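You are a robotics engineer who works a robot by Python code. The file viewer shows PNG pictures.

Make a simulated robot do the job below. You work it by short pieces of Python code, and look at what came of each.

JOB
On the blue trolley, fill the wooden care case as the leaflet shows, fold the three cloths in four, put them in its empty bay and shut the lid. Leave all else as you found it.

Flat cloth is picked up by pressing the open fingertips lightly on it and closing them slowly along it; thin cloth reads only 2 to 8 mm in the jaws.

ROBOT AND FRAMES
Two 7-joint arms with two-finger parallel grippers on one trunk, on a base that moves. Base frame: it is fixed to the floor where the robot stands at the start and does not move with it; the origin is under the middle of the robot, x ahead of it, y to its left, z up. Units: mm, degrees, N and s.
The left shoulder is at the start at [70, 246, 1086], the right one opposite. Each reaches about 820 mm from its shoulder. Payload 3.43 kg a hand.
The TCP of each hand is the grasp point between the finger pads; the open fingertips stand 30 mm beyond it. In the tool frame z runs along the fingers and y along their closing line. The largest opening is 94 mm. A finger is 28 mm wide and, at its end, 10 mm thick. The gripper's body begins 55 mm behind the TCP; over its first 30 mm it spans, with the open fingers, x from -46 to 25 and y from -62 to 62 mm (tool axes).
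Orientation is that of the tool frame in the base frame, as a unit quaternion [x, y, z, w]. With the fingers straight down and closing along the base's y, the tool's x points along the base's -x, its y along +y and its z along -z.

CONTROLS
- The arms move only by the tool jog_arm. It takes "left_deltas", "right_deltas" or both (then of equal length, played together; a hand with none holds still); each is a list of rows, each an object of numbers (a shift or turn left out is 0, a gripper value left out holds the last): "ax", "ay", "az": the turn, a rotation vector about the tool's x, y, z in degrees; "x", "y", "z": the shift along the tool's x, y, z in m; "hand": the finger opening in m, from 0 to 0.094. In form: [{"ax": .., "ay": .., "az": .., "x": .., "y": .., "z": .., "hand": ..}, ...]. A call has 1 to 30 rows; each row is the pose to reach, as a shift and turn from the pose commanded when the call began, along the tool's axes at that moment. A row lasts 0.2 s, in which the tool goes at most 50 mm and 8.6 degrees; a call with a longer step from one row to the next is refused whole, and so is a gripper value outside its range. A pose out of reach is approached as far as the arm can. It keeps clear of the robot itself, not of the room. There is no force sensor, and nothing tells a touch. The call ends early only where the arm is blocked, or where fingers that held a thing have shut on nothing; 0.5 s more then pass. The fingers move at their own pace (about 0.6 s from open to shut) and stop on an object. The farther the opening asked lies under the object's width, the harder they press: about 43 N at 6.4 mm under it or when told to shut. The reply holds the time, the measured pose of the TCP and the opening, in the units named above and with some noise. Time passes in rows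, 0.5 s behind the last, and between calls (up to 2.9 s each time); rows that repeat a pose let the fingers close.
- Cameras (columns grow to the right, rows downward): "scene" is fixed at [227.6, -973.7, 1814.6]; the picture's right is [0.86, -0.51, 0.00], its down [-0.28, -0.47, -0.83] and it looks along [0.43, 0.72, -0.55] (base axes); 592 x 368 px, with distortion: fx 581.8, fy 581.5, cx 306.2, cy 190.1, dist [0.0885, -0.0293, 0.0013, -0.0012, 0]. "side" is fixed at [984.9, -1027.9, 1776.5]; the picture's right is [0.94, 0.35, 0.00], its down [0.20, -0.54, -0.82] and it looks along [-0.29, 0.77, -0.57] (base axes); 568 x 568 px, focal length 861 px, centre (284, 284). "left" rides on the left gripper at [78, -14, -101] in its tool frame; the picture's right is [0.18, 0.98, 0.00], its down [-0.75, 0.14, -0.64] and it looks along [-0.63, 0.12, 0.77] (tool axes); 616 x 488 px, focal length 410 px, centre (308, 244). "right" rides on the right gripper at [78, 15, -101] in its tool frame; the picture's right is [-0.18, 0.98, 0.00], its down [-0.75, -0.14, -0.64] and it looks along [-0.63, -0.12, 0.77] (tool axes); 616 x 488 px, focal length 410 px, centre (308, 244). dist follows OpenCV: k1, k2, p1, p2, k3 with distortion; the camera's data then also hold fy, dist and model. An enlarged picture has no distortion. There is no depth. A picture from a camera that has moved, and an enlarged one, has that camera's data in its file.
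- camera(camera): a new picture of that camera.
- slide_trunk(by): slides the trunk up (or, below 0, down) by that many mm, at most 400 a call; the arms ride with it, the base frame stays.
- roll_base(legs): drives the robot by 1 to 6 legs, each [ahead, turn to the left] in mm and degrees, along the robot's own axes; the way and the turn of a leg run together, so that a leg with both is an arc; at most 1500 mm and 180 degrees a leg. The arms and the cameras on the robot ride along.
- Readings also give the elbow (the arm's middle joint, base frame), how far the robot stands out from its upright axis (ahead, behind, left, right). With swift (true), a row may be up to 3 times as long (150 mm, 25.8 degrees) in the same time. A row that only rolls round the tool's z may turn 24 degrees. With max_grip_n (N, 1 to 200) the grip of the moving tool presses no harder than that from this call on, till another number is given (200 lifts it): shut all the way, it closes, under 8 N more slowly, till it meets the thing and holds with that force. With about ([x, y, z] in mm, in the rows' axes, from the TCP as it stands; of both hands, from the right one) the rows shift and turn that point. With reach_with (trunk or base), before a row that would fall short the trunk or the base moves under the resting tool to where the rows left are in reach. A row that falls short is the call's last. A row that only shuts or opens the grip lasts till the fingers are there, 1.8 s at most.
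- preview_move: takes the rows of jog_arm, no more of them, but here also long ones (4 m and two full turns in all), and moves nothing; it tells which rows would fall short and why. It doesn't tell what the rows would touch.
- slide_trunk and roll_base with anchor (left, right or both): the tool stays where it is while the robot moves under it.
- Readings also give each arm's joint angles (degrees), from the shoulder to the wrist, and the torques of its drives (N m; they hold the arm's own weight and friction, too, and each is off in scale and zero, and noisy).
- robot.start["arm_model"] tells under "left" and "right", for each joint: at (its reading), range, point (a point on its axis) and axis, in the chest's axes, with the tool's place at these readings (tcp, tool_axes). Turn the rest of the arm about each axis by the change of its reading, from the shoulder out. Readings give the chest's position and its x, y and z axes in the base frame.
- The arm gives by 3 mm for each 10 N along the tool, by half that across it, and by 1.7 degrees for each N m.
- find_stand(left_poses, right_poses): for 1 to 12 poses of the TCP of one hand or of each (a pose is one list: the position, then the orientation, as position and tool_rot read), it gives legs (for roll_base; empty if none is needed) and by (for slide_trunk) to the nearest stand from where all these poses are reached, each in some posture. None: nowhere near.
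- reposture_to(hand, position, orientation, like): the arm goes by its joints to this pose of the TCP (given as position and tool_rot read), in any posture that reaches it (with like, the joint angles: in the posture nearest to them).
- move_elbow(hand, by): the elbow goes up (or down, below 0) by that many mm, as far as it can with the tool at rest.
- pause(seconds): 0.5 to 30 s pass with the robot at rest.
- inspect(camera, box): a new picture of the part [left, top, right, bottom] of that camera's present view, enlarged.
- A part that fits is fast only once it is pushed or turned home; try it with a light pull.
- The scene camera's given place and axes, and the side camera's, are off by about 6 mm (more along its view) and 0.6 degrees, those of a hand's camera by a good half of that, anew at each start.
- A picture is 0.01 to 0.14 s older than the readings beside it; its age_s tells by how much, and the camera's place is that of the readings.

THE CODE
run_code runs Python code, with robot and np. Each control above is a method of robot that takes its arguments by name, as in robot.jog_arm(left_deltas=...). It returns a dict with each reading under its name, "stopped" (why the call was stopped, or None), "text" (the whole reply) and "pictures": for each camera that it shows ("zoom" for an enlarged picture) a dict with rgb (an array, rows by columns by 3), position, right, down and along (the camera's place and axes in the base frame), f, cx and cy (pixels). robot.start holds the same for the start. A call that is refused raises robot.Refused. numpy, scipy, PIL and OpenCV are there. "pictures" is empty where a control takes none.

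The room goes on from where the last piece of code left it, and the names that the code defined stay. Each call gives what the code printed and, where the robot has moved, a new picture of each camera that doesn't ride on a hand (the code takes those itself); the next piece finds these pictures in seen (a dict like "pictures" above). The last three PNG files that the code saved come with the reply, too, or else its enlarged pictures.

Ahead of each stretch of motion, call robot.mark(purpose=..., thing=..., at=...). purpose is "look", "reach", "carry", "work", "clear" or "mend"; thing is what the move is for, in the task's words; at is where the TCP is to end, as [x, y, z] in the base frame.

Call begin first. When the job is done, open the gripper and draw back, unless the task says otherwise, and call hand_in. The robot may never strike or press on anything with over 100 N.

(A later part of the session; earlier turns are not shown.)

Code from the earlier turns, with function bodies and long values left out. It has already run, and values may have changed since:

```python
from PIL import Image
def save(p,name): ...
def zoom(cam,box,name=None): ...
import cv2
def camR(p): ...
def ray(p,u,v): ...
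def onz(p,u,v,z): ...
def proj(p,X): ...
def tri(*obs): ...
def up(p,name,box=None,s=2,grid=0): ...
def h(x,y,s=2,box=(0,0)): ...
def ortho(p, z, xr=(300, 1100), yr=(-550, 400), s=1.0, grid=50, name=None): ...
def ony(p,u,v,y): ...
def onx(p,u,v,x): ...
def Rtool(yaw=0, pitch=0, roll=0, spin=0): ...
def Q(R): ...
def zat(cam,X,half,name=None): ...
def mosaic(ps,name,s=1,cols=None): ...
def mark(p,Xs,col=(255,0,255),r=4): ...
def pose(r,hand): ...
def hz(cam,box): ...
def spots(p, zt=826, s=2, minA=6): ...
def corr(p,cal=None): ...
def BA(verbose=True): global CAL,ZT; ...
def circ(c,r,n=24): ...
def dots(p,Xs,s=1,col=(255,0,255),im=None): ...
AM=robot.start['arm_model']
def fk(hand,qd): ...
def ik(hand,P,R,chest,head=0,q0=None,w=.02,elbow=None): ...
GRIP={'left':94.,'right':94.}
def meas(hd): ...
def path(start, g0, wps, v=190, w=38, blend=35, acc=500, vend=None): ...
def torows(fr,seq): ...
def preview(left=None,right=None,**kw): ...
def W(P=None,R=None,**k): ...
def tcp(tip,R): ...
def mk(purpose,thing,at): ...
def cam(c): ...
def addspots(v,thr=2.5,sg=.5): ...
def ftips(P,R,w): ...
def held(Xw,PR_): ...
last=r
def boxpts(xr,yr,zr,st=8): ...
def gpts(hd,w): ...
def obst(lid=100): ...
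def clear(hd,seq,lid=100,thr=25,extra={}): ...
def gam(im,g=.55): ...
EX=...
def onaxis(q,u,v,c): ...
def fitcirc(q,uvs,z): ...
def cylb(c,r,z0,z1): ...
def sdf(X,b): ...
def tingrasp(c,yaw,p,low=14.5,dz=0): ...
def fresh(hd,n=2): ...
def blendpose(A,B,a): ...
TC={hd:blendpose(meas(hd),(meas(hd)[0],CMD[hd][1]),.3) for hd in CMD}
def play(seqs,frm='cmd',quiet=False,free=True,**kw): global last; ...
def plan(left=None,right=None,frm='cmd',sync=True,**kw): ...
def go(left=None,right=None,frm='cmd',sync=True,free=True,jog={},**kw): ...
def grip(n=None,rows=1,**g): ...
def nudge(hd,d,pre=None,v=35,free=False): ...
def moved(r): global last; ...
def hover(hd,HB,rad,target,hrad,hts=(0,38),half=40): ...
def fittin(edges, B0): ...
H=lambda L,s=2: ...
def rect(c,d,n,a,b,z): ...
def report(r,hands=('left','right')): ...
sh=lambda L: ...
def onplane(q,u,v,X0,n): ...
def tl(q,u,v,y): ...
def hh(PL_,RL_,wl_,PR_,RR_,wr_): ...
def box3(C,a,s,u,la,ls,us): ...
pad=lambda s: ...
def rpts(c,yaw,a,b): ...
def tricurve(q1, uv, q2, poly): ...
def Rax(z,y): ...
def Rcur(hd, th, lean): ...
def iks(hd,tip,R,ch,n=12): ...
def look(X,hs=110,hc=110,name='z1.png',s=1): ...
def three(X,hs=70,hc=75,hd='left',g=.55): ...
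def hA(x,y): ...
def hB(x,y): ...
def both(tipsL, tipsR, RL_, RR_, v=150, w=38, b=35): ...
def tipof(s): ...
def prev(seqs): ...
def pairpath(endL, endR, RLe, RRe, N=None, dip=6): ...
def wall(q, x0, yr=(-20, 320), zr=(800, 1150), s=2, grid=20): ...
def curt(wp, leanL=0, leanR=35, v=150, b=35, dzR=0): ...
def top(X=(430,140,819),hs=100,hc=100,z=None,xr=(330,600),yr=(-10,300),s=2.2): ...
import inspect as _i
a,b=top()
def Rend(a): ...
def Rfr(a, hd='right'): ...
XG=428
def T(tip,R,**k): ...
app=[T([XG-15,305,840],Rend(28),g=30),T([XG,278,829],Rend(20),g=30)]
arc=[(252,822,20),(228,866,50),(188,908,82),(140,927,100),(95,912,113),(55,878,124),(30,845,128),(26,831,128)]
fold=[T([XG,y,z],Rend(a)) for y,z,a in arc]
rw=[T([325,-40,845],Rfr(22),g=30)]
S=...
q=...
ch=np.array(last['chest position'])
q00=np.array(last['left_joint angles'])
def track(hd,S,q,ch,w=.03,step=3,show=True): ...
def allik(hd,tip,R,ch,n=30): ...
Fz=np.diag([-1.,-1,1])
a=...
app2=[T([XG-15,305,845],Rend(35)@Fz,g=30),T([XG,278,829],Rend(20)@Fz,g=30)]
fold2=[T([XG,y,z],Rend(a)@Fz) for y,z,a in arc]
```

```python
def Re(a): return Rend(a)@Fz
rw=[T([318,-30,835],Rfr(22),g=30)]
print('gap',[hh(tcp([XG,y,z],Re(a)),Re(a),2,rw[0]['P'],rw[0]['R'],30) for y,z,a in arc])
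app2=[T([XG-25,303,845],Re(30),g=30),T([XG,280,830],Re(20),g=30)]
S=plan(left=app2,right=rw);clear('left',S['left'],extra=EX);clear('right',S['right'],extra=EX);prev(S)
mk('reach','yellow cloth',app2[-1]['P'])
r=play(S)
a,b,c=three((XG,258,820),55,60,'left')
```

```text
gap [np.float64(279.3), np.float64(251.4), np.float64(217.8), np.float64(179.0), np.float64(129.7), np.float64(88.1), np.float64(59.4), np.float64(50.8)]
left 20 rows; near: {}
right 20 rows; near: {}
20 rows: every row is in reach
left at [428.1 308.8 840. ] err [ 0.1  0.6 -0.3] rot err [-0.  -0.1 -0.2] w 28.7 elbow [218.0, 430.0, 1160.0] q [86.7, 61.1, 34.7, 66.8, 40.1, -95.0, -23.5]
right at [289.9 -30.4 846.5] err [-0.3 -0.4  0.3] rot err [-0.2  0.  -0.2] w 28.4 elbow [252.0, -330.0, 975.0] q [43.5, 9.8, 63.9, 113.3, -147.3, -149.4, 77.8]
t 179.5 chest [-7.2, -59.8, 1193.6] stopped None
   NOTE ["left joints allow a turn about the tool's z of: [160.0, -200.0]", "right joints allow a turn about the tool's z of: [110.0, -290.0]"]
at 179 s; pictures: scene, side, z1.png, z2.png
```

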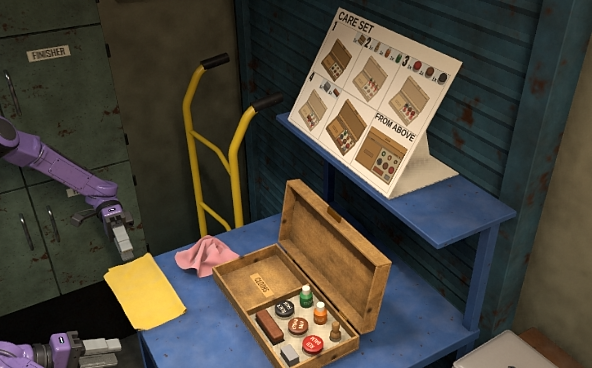

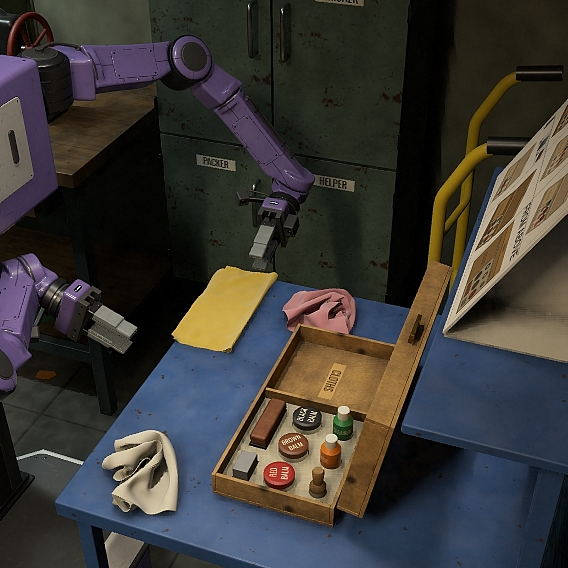

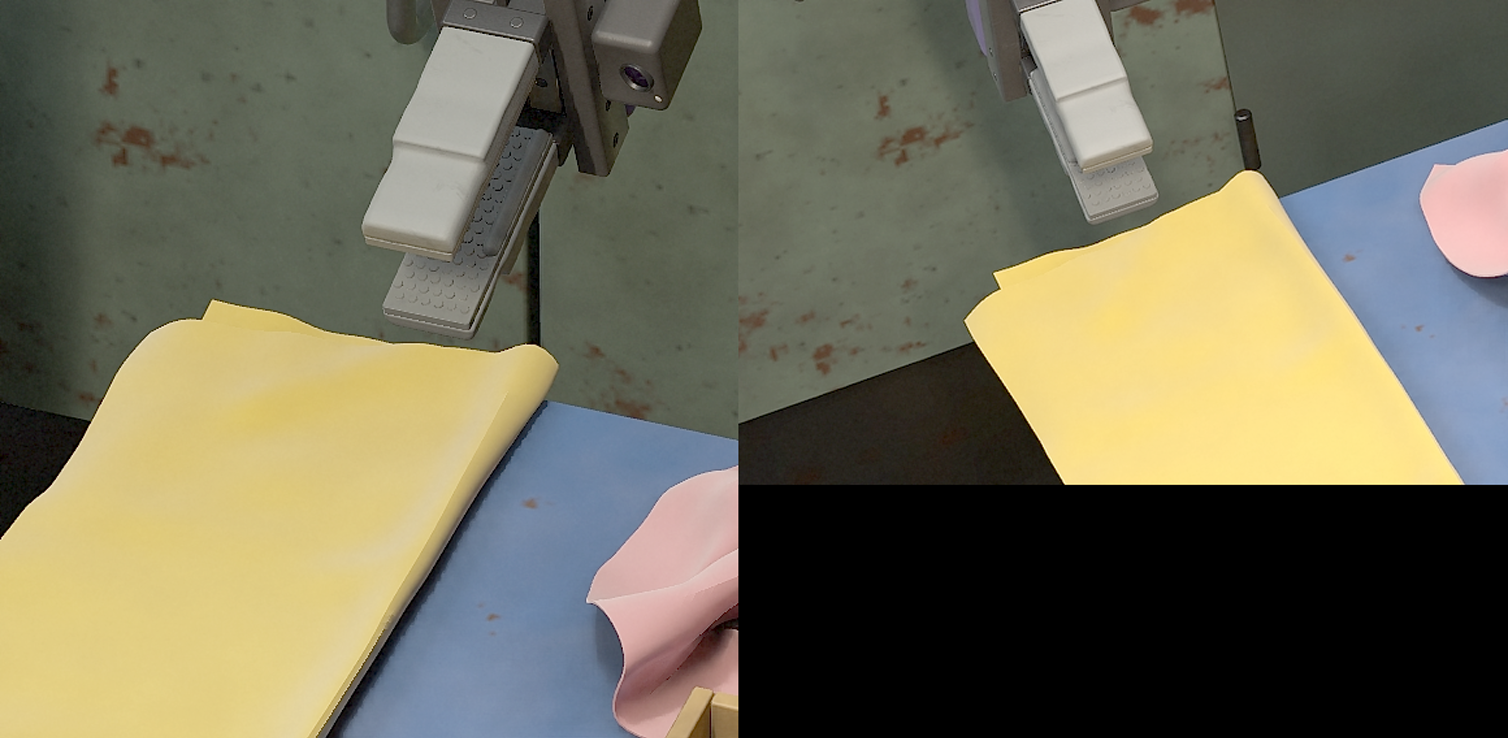

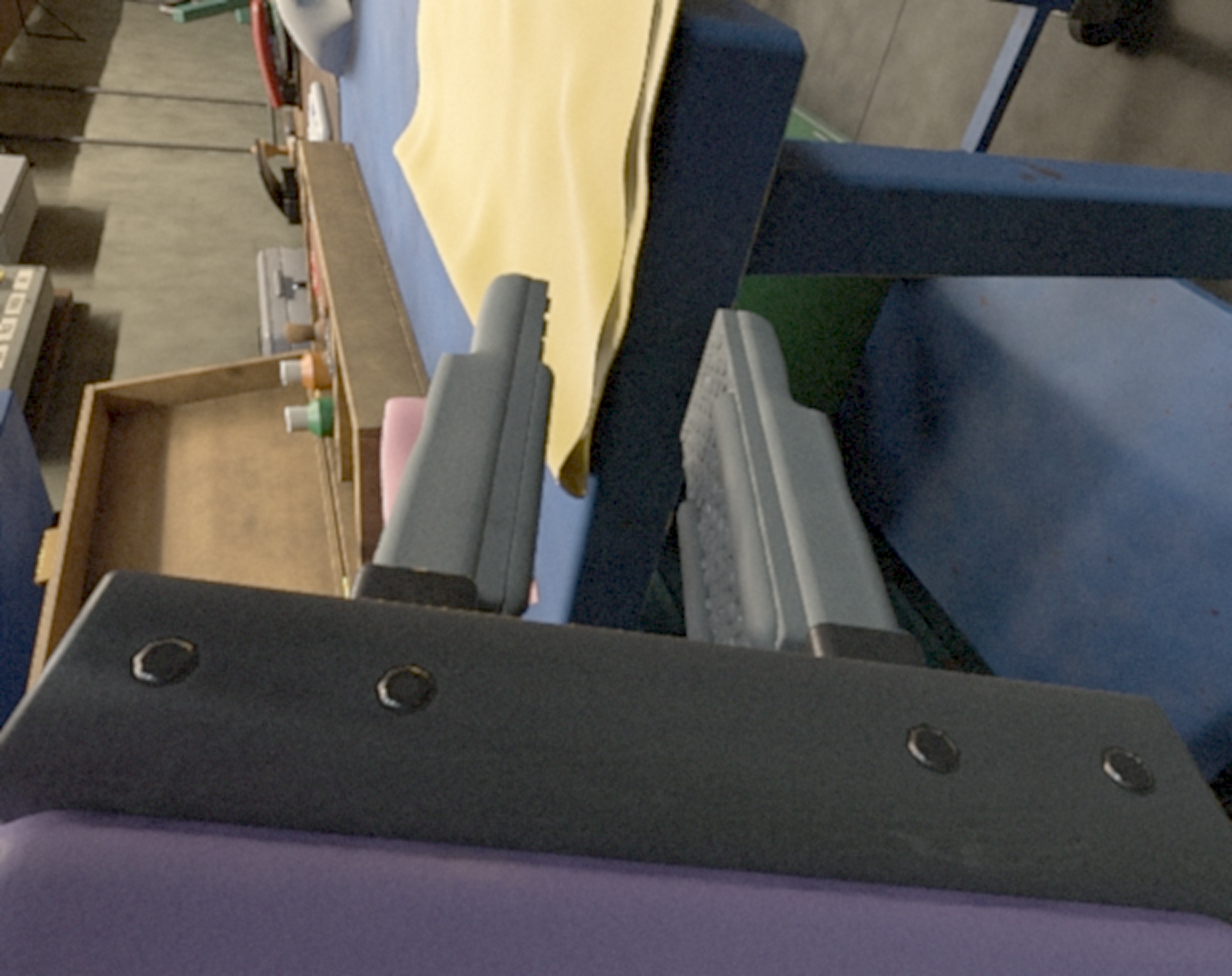

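```python
mk('reach','yellow cloth',tcp([XG,251.5,822.5],Re(20)))
r=go(left=[T([XG,251.5,822],Re(20),g=22,v=70)])
a,b,c=three((XG,258,820),45,50,'left')
im=dots(c,np.array([[x,251,819] for x in range(380,520,10)]+[[380,251,z] for z in range(789,819,5)]),2);Image.fromarray(gam(im,.55)).save('z2.png')
```

```text
left at [428.2 280.4 831.8] err [ 0.2  0.7 -0.5] rot err [-0.  -0.1 -0.1] w 21.8 elbow [223.0, 428.0, 1161.0] q [86.9, 60.0, 34.5, 70.9, 38.7, -88.9, -26.6]
t 180.7 chest [-6.9, -59.5, 1193.6] stopped None
   NOTE ["left joints allow a turn about the tool's z of: [150.0, -210.0]"]
at 181 s; pictures: scene, side, z1.png, z2.png
```

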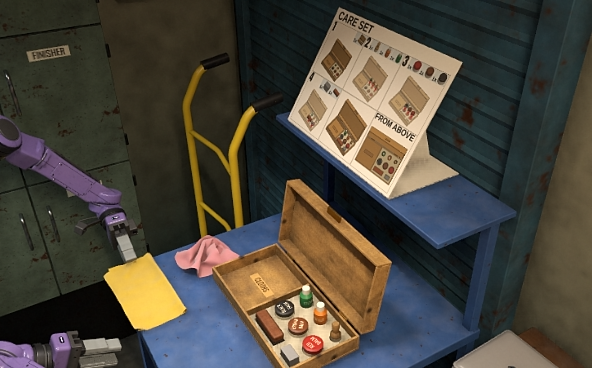

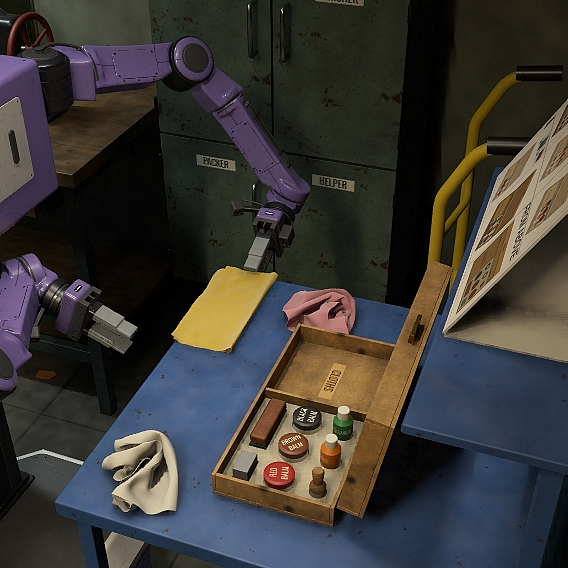

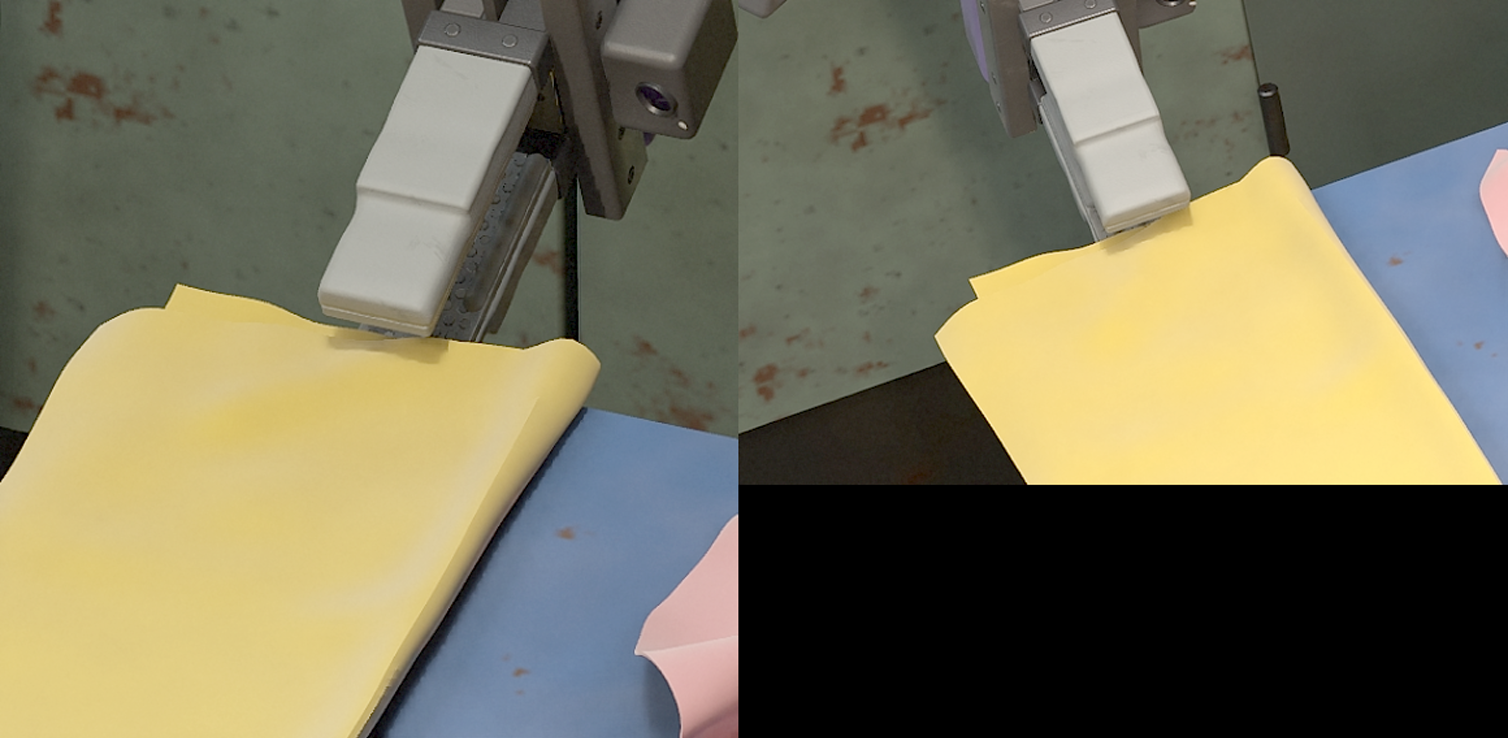

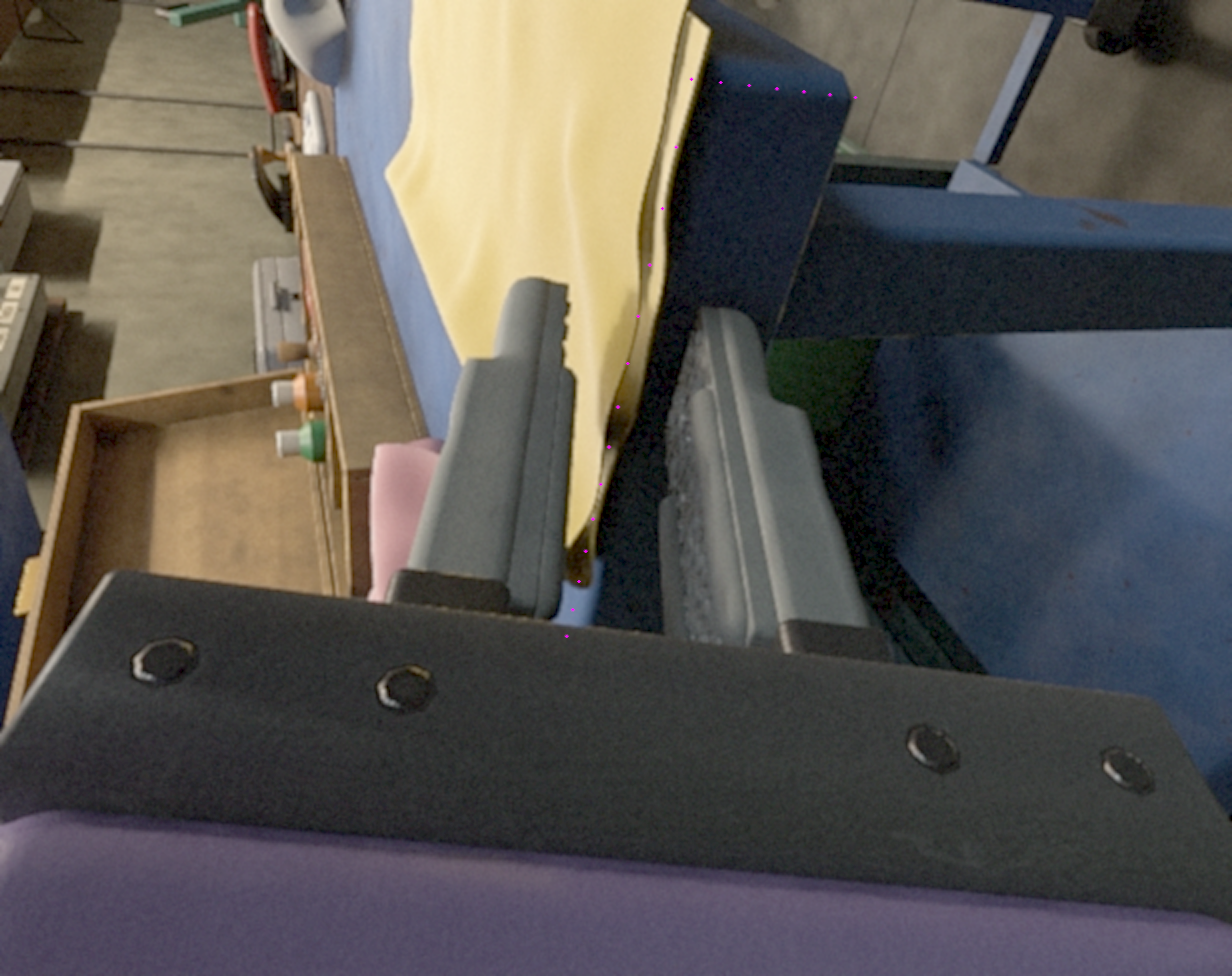

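```python
P,R=TC['left']
r=play({'left':[(P+[0,-1.2,1.0],R,12),(P+[0,-1.5,1.5],R,0),(P+[0,-1.5,1.5],R,0)]},free=False)
a,b,c=three((XG,258,820),45,50,'left')
```

```text
left at [427.9 282.7 833.1] err [-0.2  4.1 -0.4] rot err [0.1 0.1 0.3] w 2.0 elbow [221.0, 429.0, 1162.0] q [87.5, 60.5, 34.3, 71.5, 38.2, -88.5, -26.5]
t 181.4 chest [-6.7, -58.6, 1193.6] stopped None
   NOTE ["left joints allow a turn about the tool's z of: [150.0, -210.0]"]
at 181 s; pictures: scene, side, z1.png, z2.png
```

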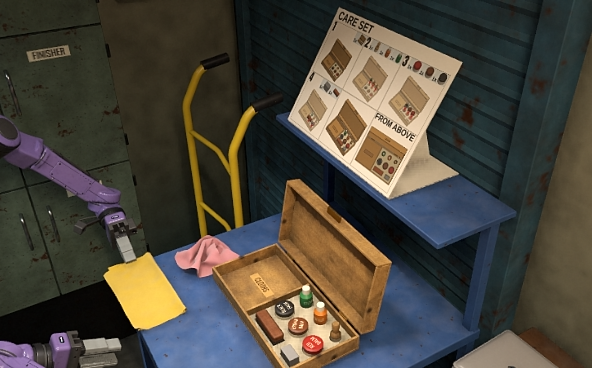

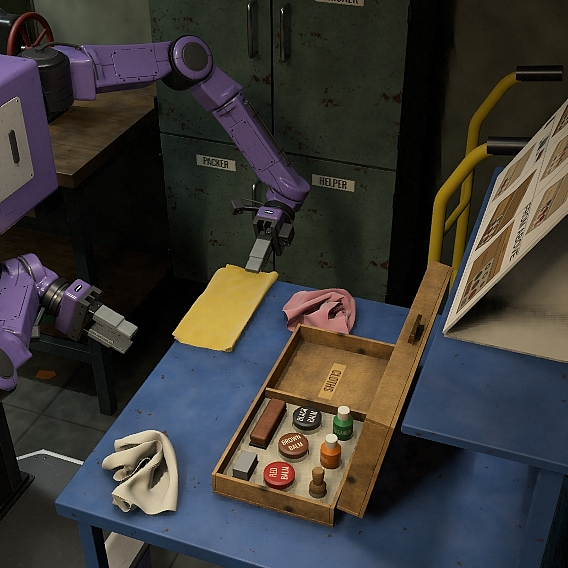

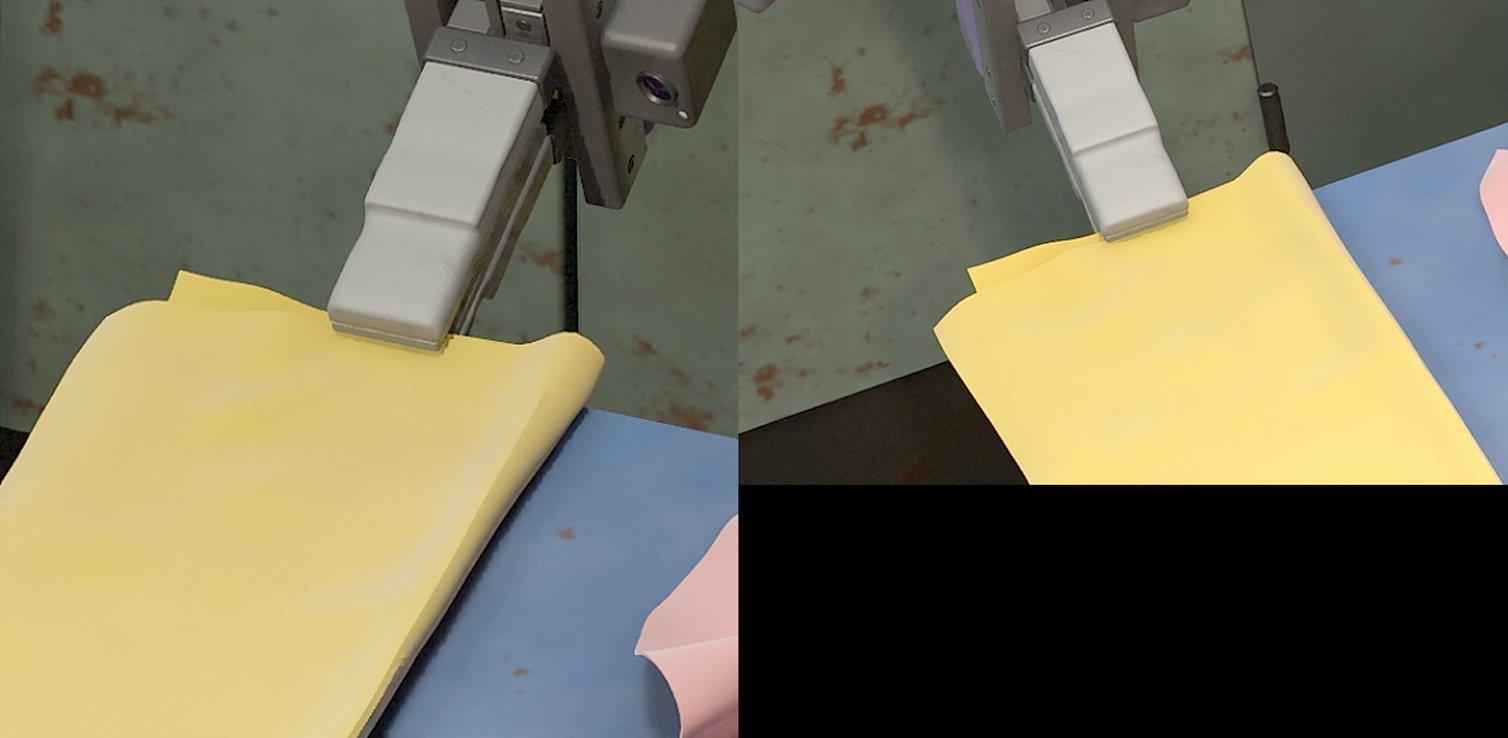

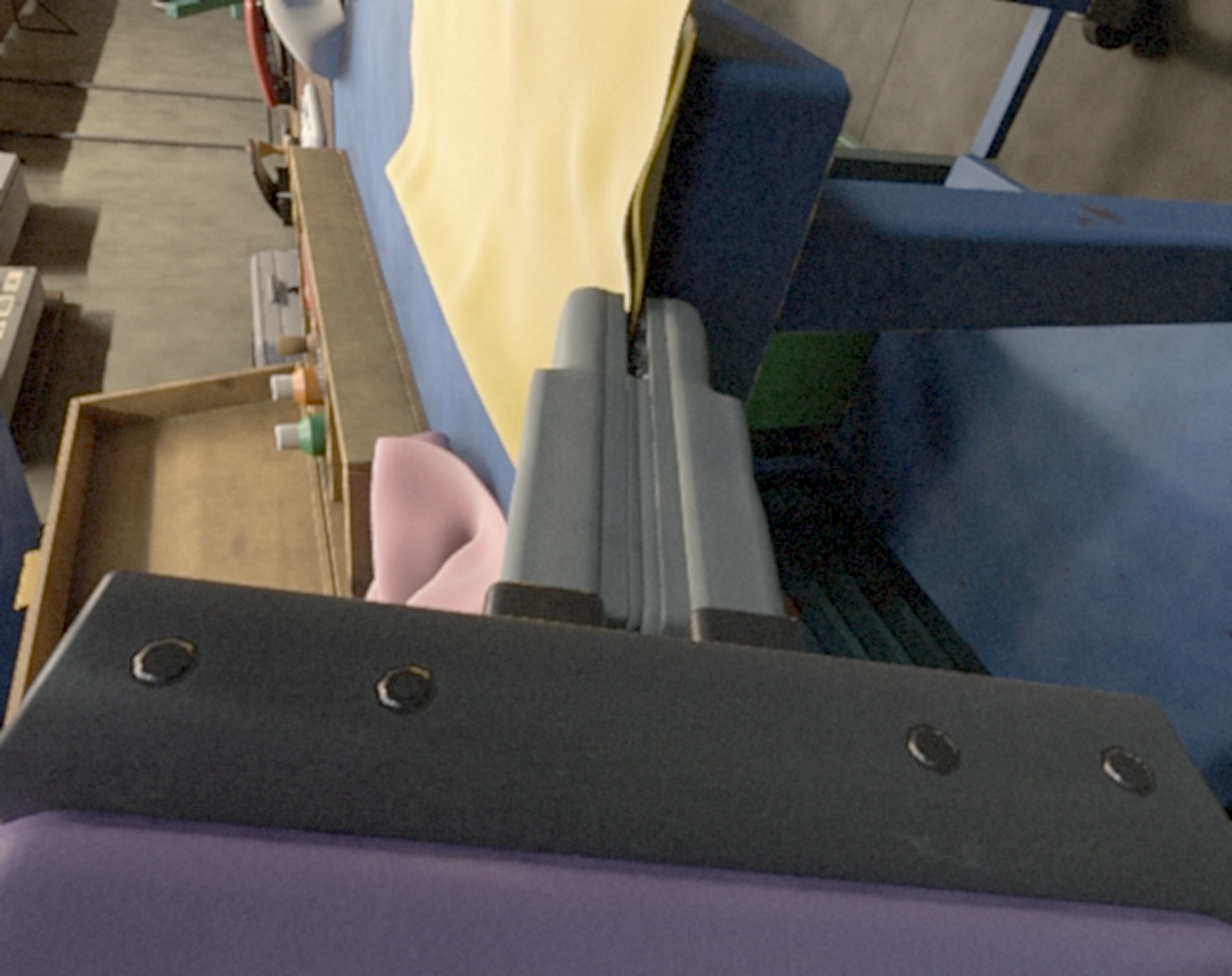

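```python
c=hz('left',[270,90,370,210]);Image.fromarray(gam(c['rgb'],.45)).save('z2.png')
a,b=look((XG,256,823),22,25,s=1.3)
print(tipof(meas('left')),last['left_joint torques'] if 'left_joint torques' in last else [k for k in last])
```

```text
[428.  254.5 822.8] [11.71, -3.33, 6.11, 1.47, 0.51, -0.45, -0.04]
at 181 s; pictures: z2.png, z1.png
```

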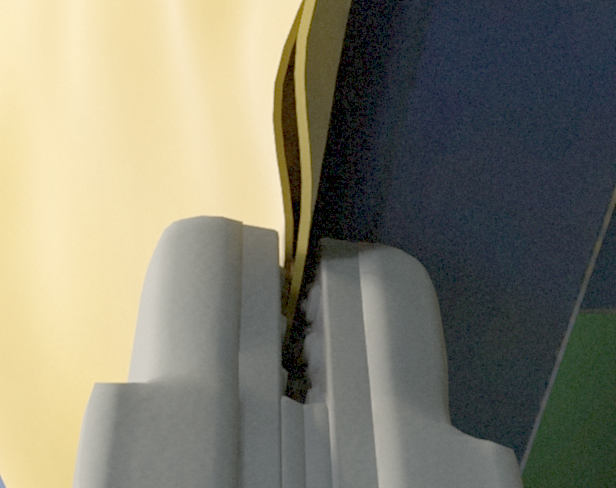

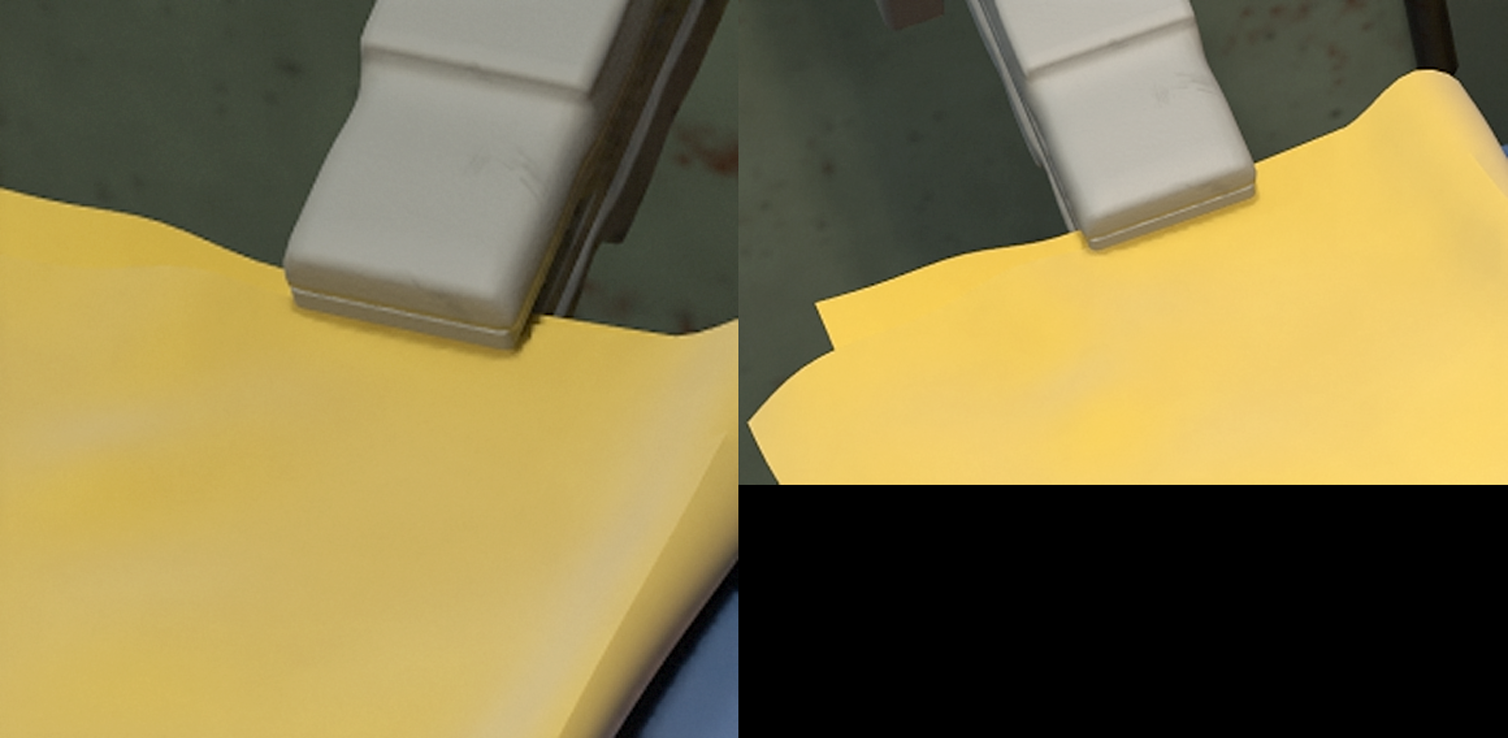

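```python
arc=[(255.5,826,20),(252,840,27),(228,871,52),(190,910,82),(140,931,100)]
S=plan(left=[T([XG,y,z],Re(a),v=(30 if i==0 else 120)) for i,(y,z,a) in enumerate(arc)])
prev(S);mk('work','yellow cloth',S['left'][-1][0])
r=play(S)
a,b=top((430,130,860),105,110)
```

```text
13 rows: every row is in reach
left at [428.1 134.6 960.2] err [ 0.1 -0.2 -0.3] rot err [ 0.1 -0.2  0.2] w 1.9 elbow [239.0, 141.0, 1423.0] q [148.3, -7.8, 10.5, 117.6, -6.5, -38.5, 37.3]
t 184.6 chest [-6.7, -59.6, 1194.3] stopped None
   NOTE ["left joints allow a turn about the tool's z of: [270.0, -40.0]"]
at 185 s; pictures: scene, side, z1.png, z2.png
```

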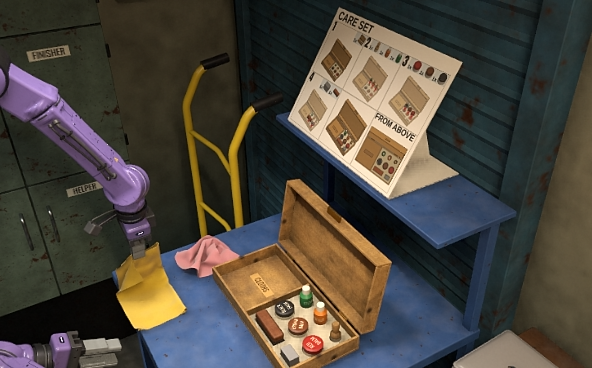

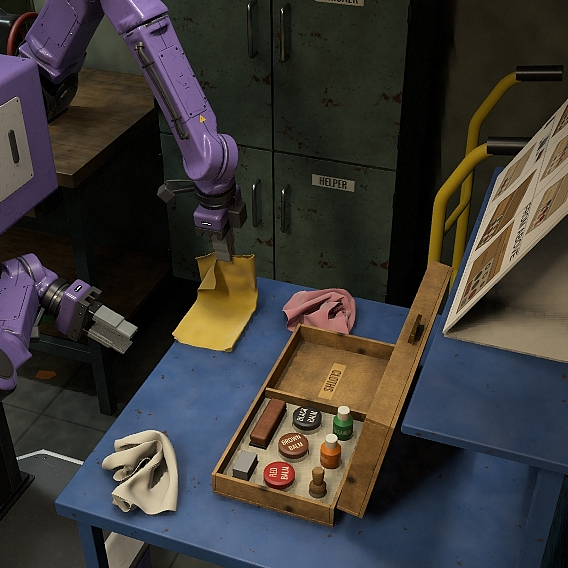

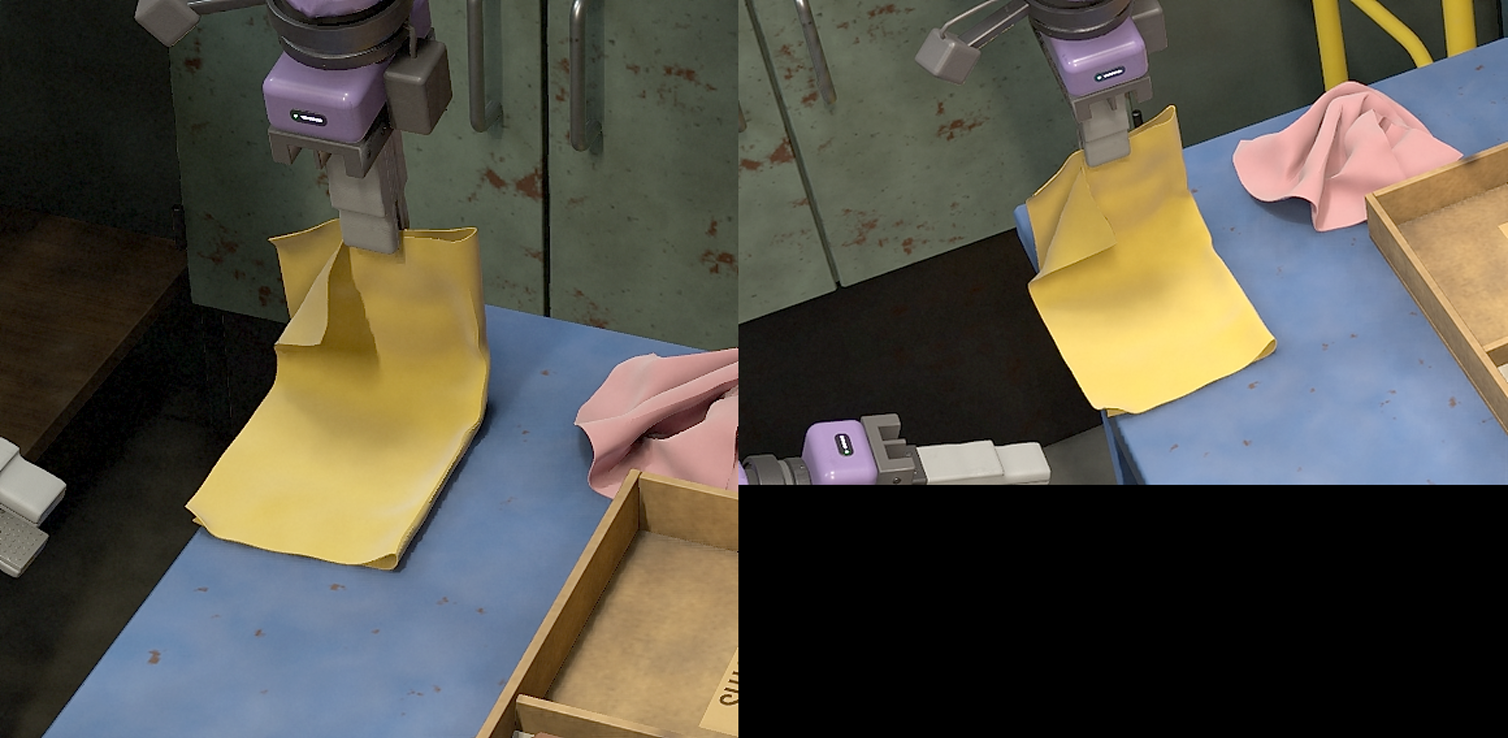

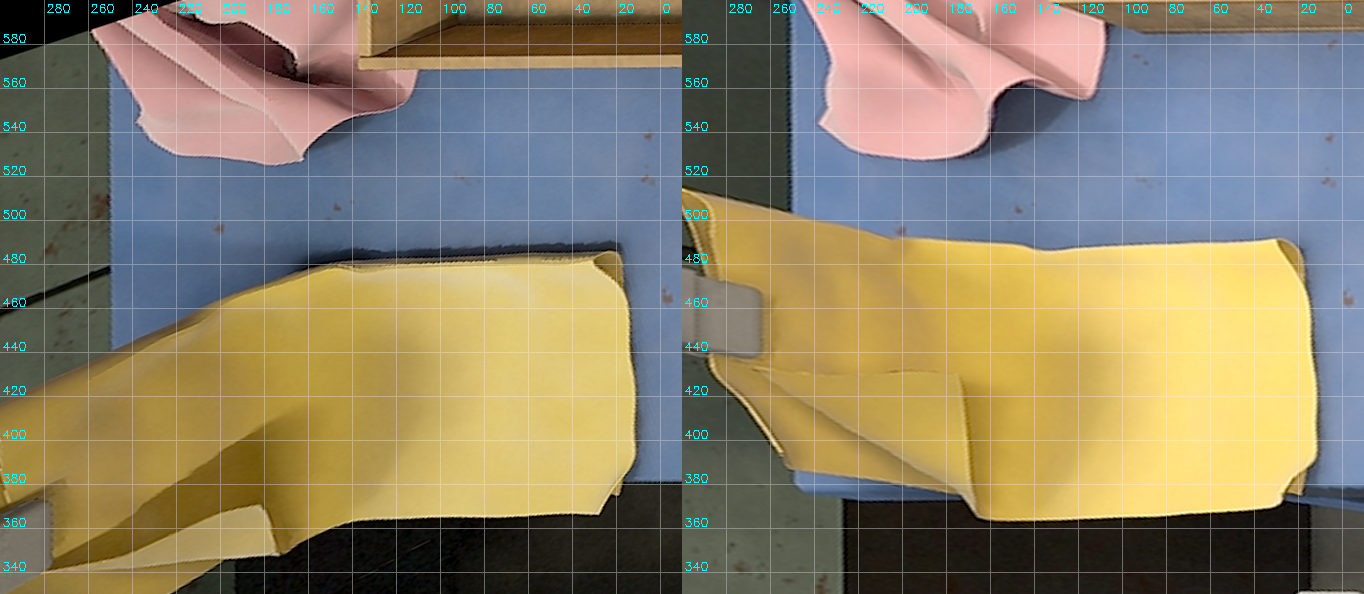

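```python
S=plan(left=[T([424,90,927],Re(118),v=110),T([416,36,903],Re(138),v=110)])
prev(S);prev(plan(left=[T([424,90,927],Re(118)),T([416,36,903],Re(138)),T([428,22,832],Re(135))]))
print(hh(*S['left'][-1][:2],2,*TC['right'],30),hh(tcp([428,22,832],Re(135)),Re(135),2,*TC['right'],30));clear('left',S['left'],extra=EX)
o=track('left',plan(left=[T([424,90,927],Re(118)),T([416,36,903],Re(138)),T([428,22,832],Re(135))])['left'],np.array(last['left_joint angles']),ch,step=2)
```

```text
7 rows: every row is in reach
9 rows: every row is in reach
82.2 51.0
left 7 rows; near: {}
0 [427. 132. 930.] [148. -11.  12. 116.  -5. -40.  40.] 0.0 [ 236.  123. 1418.]
2 [424.  94. 925.] [144. -22.  20. 108. -11. -55.  63.] 0.0 [ 240.   69. 1392.]
4 [419.  55. 910.] [129. -22.  30.  95. -22. -82.  92.] 0.0 [ 282.   64. 1340.]
6 [422.  29. 868.] [113. -22.  33.  82. -27. -98. 105.] 0.0 [ 314.   63. 1271.]
8 [428.  22. 832.] [105. -22.  32.  76. -31. -97. 106.] 0.0 [ 322.   63. 1238.]
at 185 s; pictures: scene, side
```

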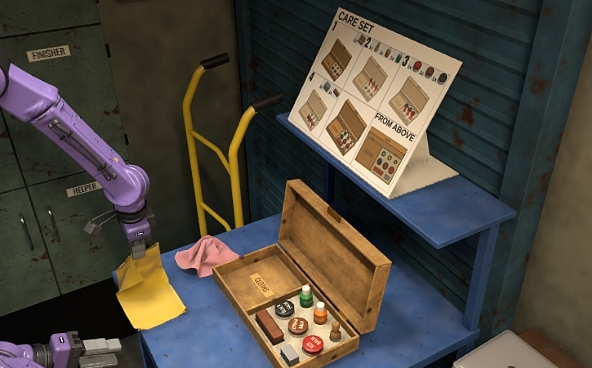

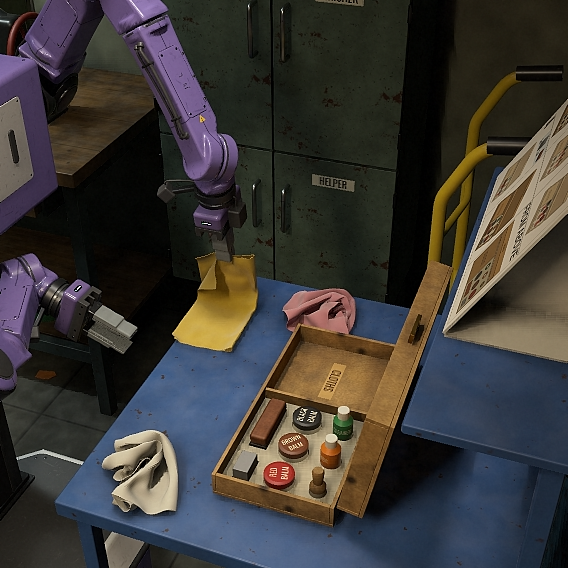

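```python
mk('work','yellow cloth',S['left'][-1][0])
r=play(S)
a,b=top((425,75,850),80,85,xr=(320,540),yr=(-30,220),s=2.6)
c=cam('left');d=cam('right');mosaic([gam(c['rgb'],.6),gam(d['rgb'],.6)],'z3.png',1.4)
```

```text
left at [415.2  12.9 922.1] err [-0.8 -0.8 -1. ] rot err [ 0.2 -0.  -0.3] w 1.9 elbow [337.0, 114.0, 1268.0] q [109.2, -9.9, 45.7, 87.5, -31.5, -115.6, 119.6]
t 188.2 chest [-6.9, -60.0, 1194.4] stopped None
   NOTE ["left joints allow a turn about the tool's z of: [330.0, -60.0]"]
at 189 s; pictures: scene, side, z1.png, z2.png, z3.png
```

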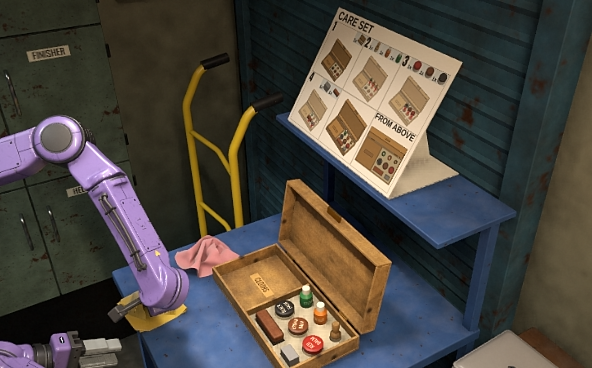

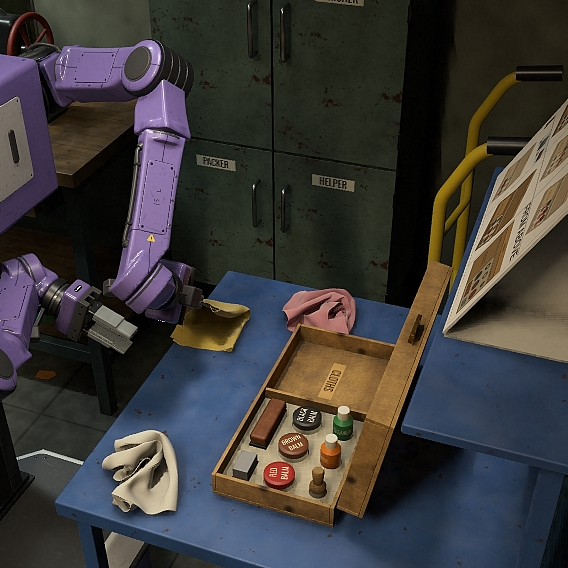

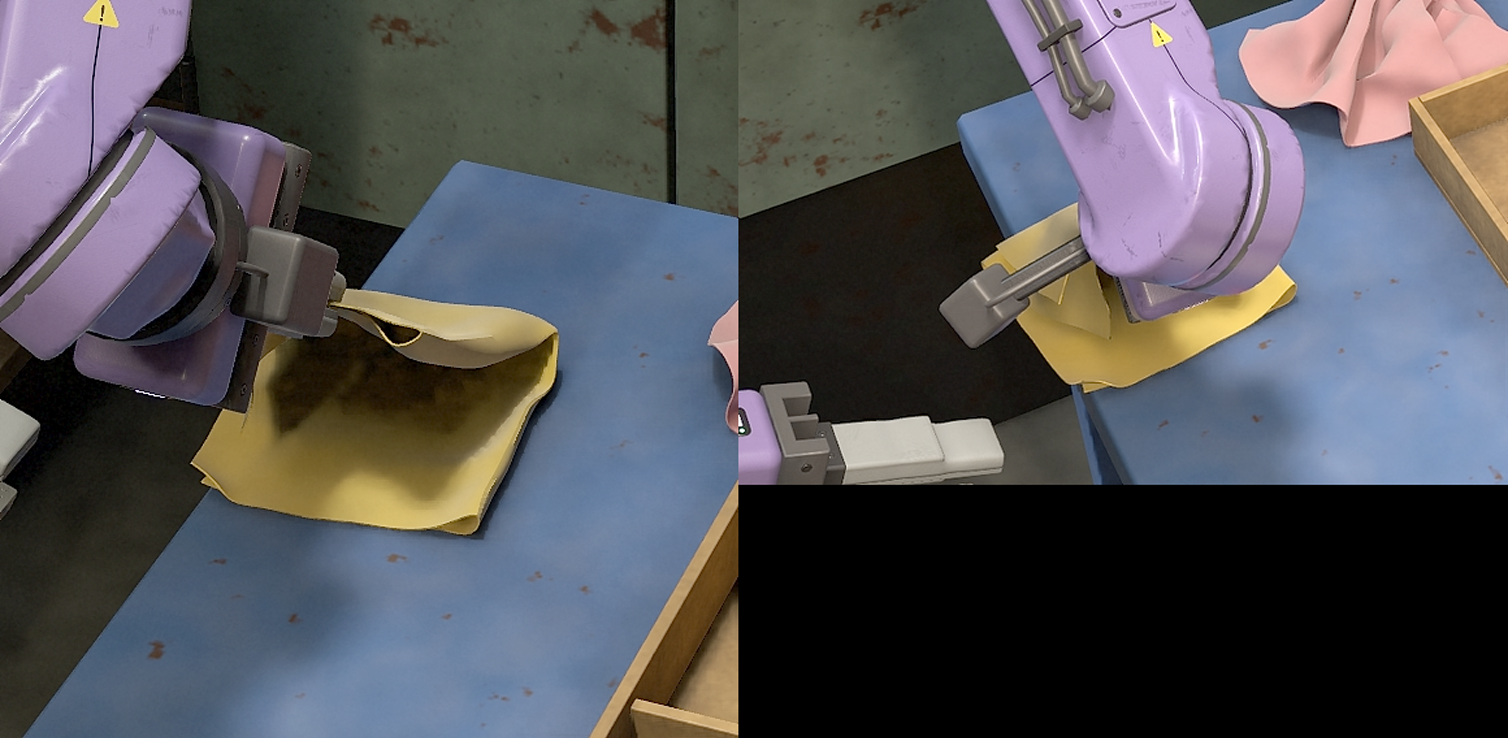

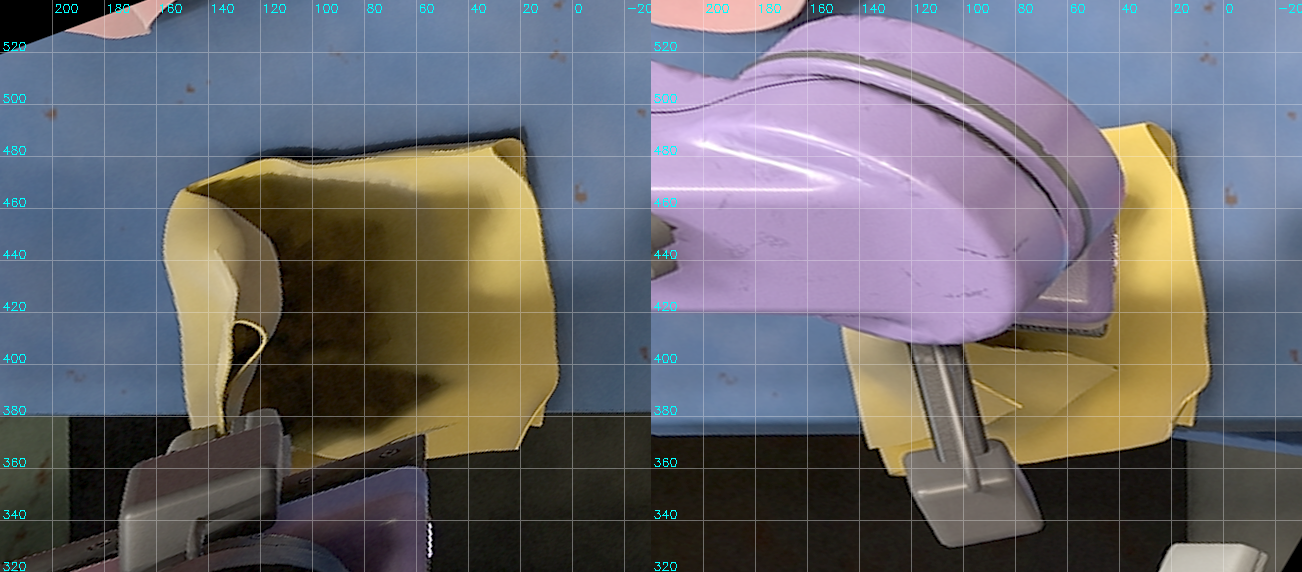

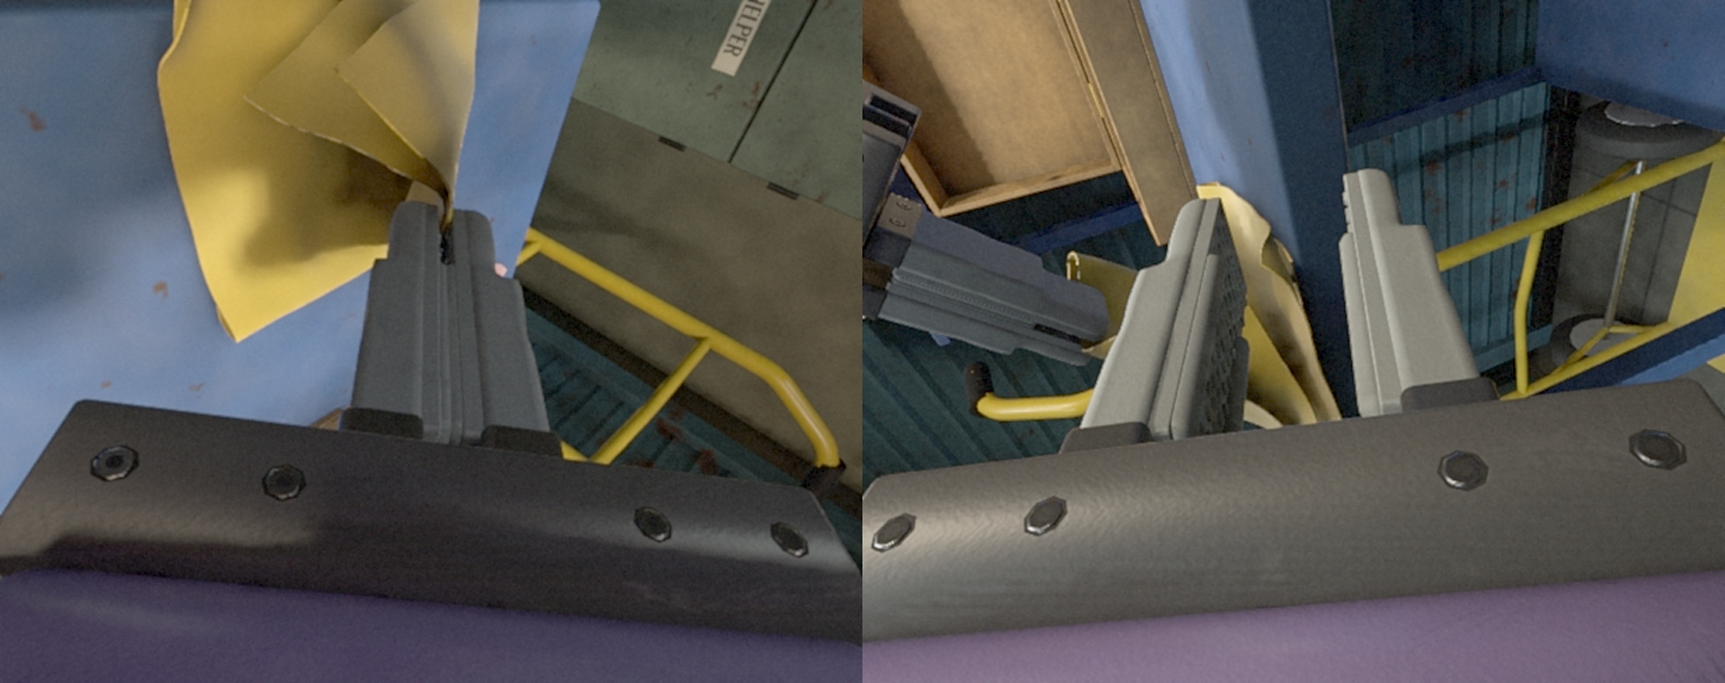

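```python
c=corr(c) if 'corrected' not in c else c
print(tri((c,245/1.4,97/1.4),(b,*hB(1111,338))))
print(tri((c,335/1.4,68/1.4),(b,*hB(1060,304))))
print(tipof(meas('left')))
z=hz('left',[100,0,360,200]);Image.fromarray(cv2.resize(gam(z['rgb'],.6),None,fx=1.6,fy=1.6)).save('z1.png')
z=zat('scene',(390,70,850),45);Image.fromarray(cv2.resize(gam(z['rgb'],.8),None,fx=1.6,fy=1.6)).save('z2.png')
```

```text
(array([395.6,  20.3, 840.1]), [0.2, 0.2])
(array([375.4,  16.7, 878.2]), [0.6, 0.6])
[415.3  35.2 902.1]
at 189 s; pictures: z1.png, z2.png
```

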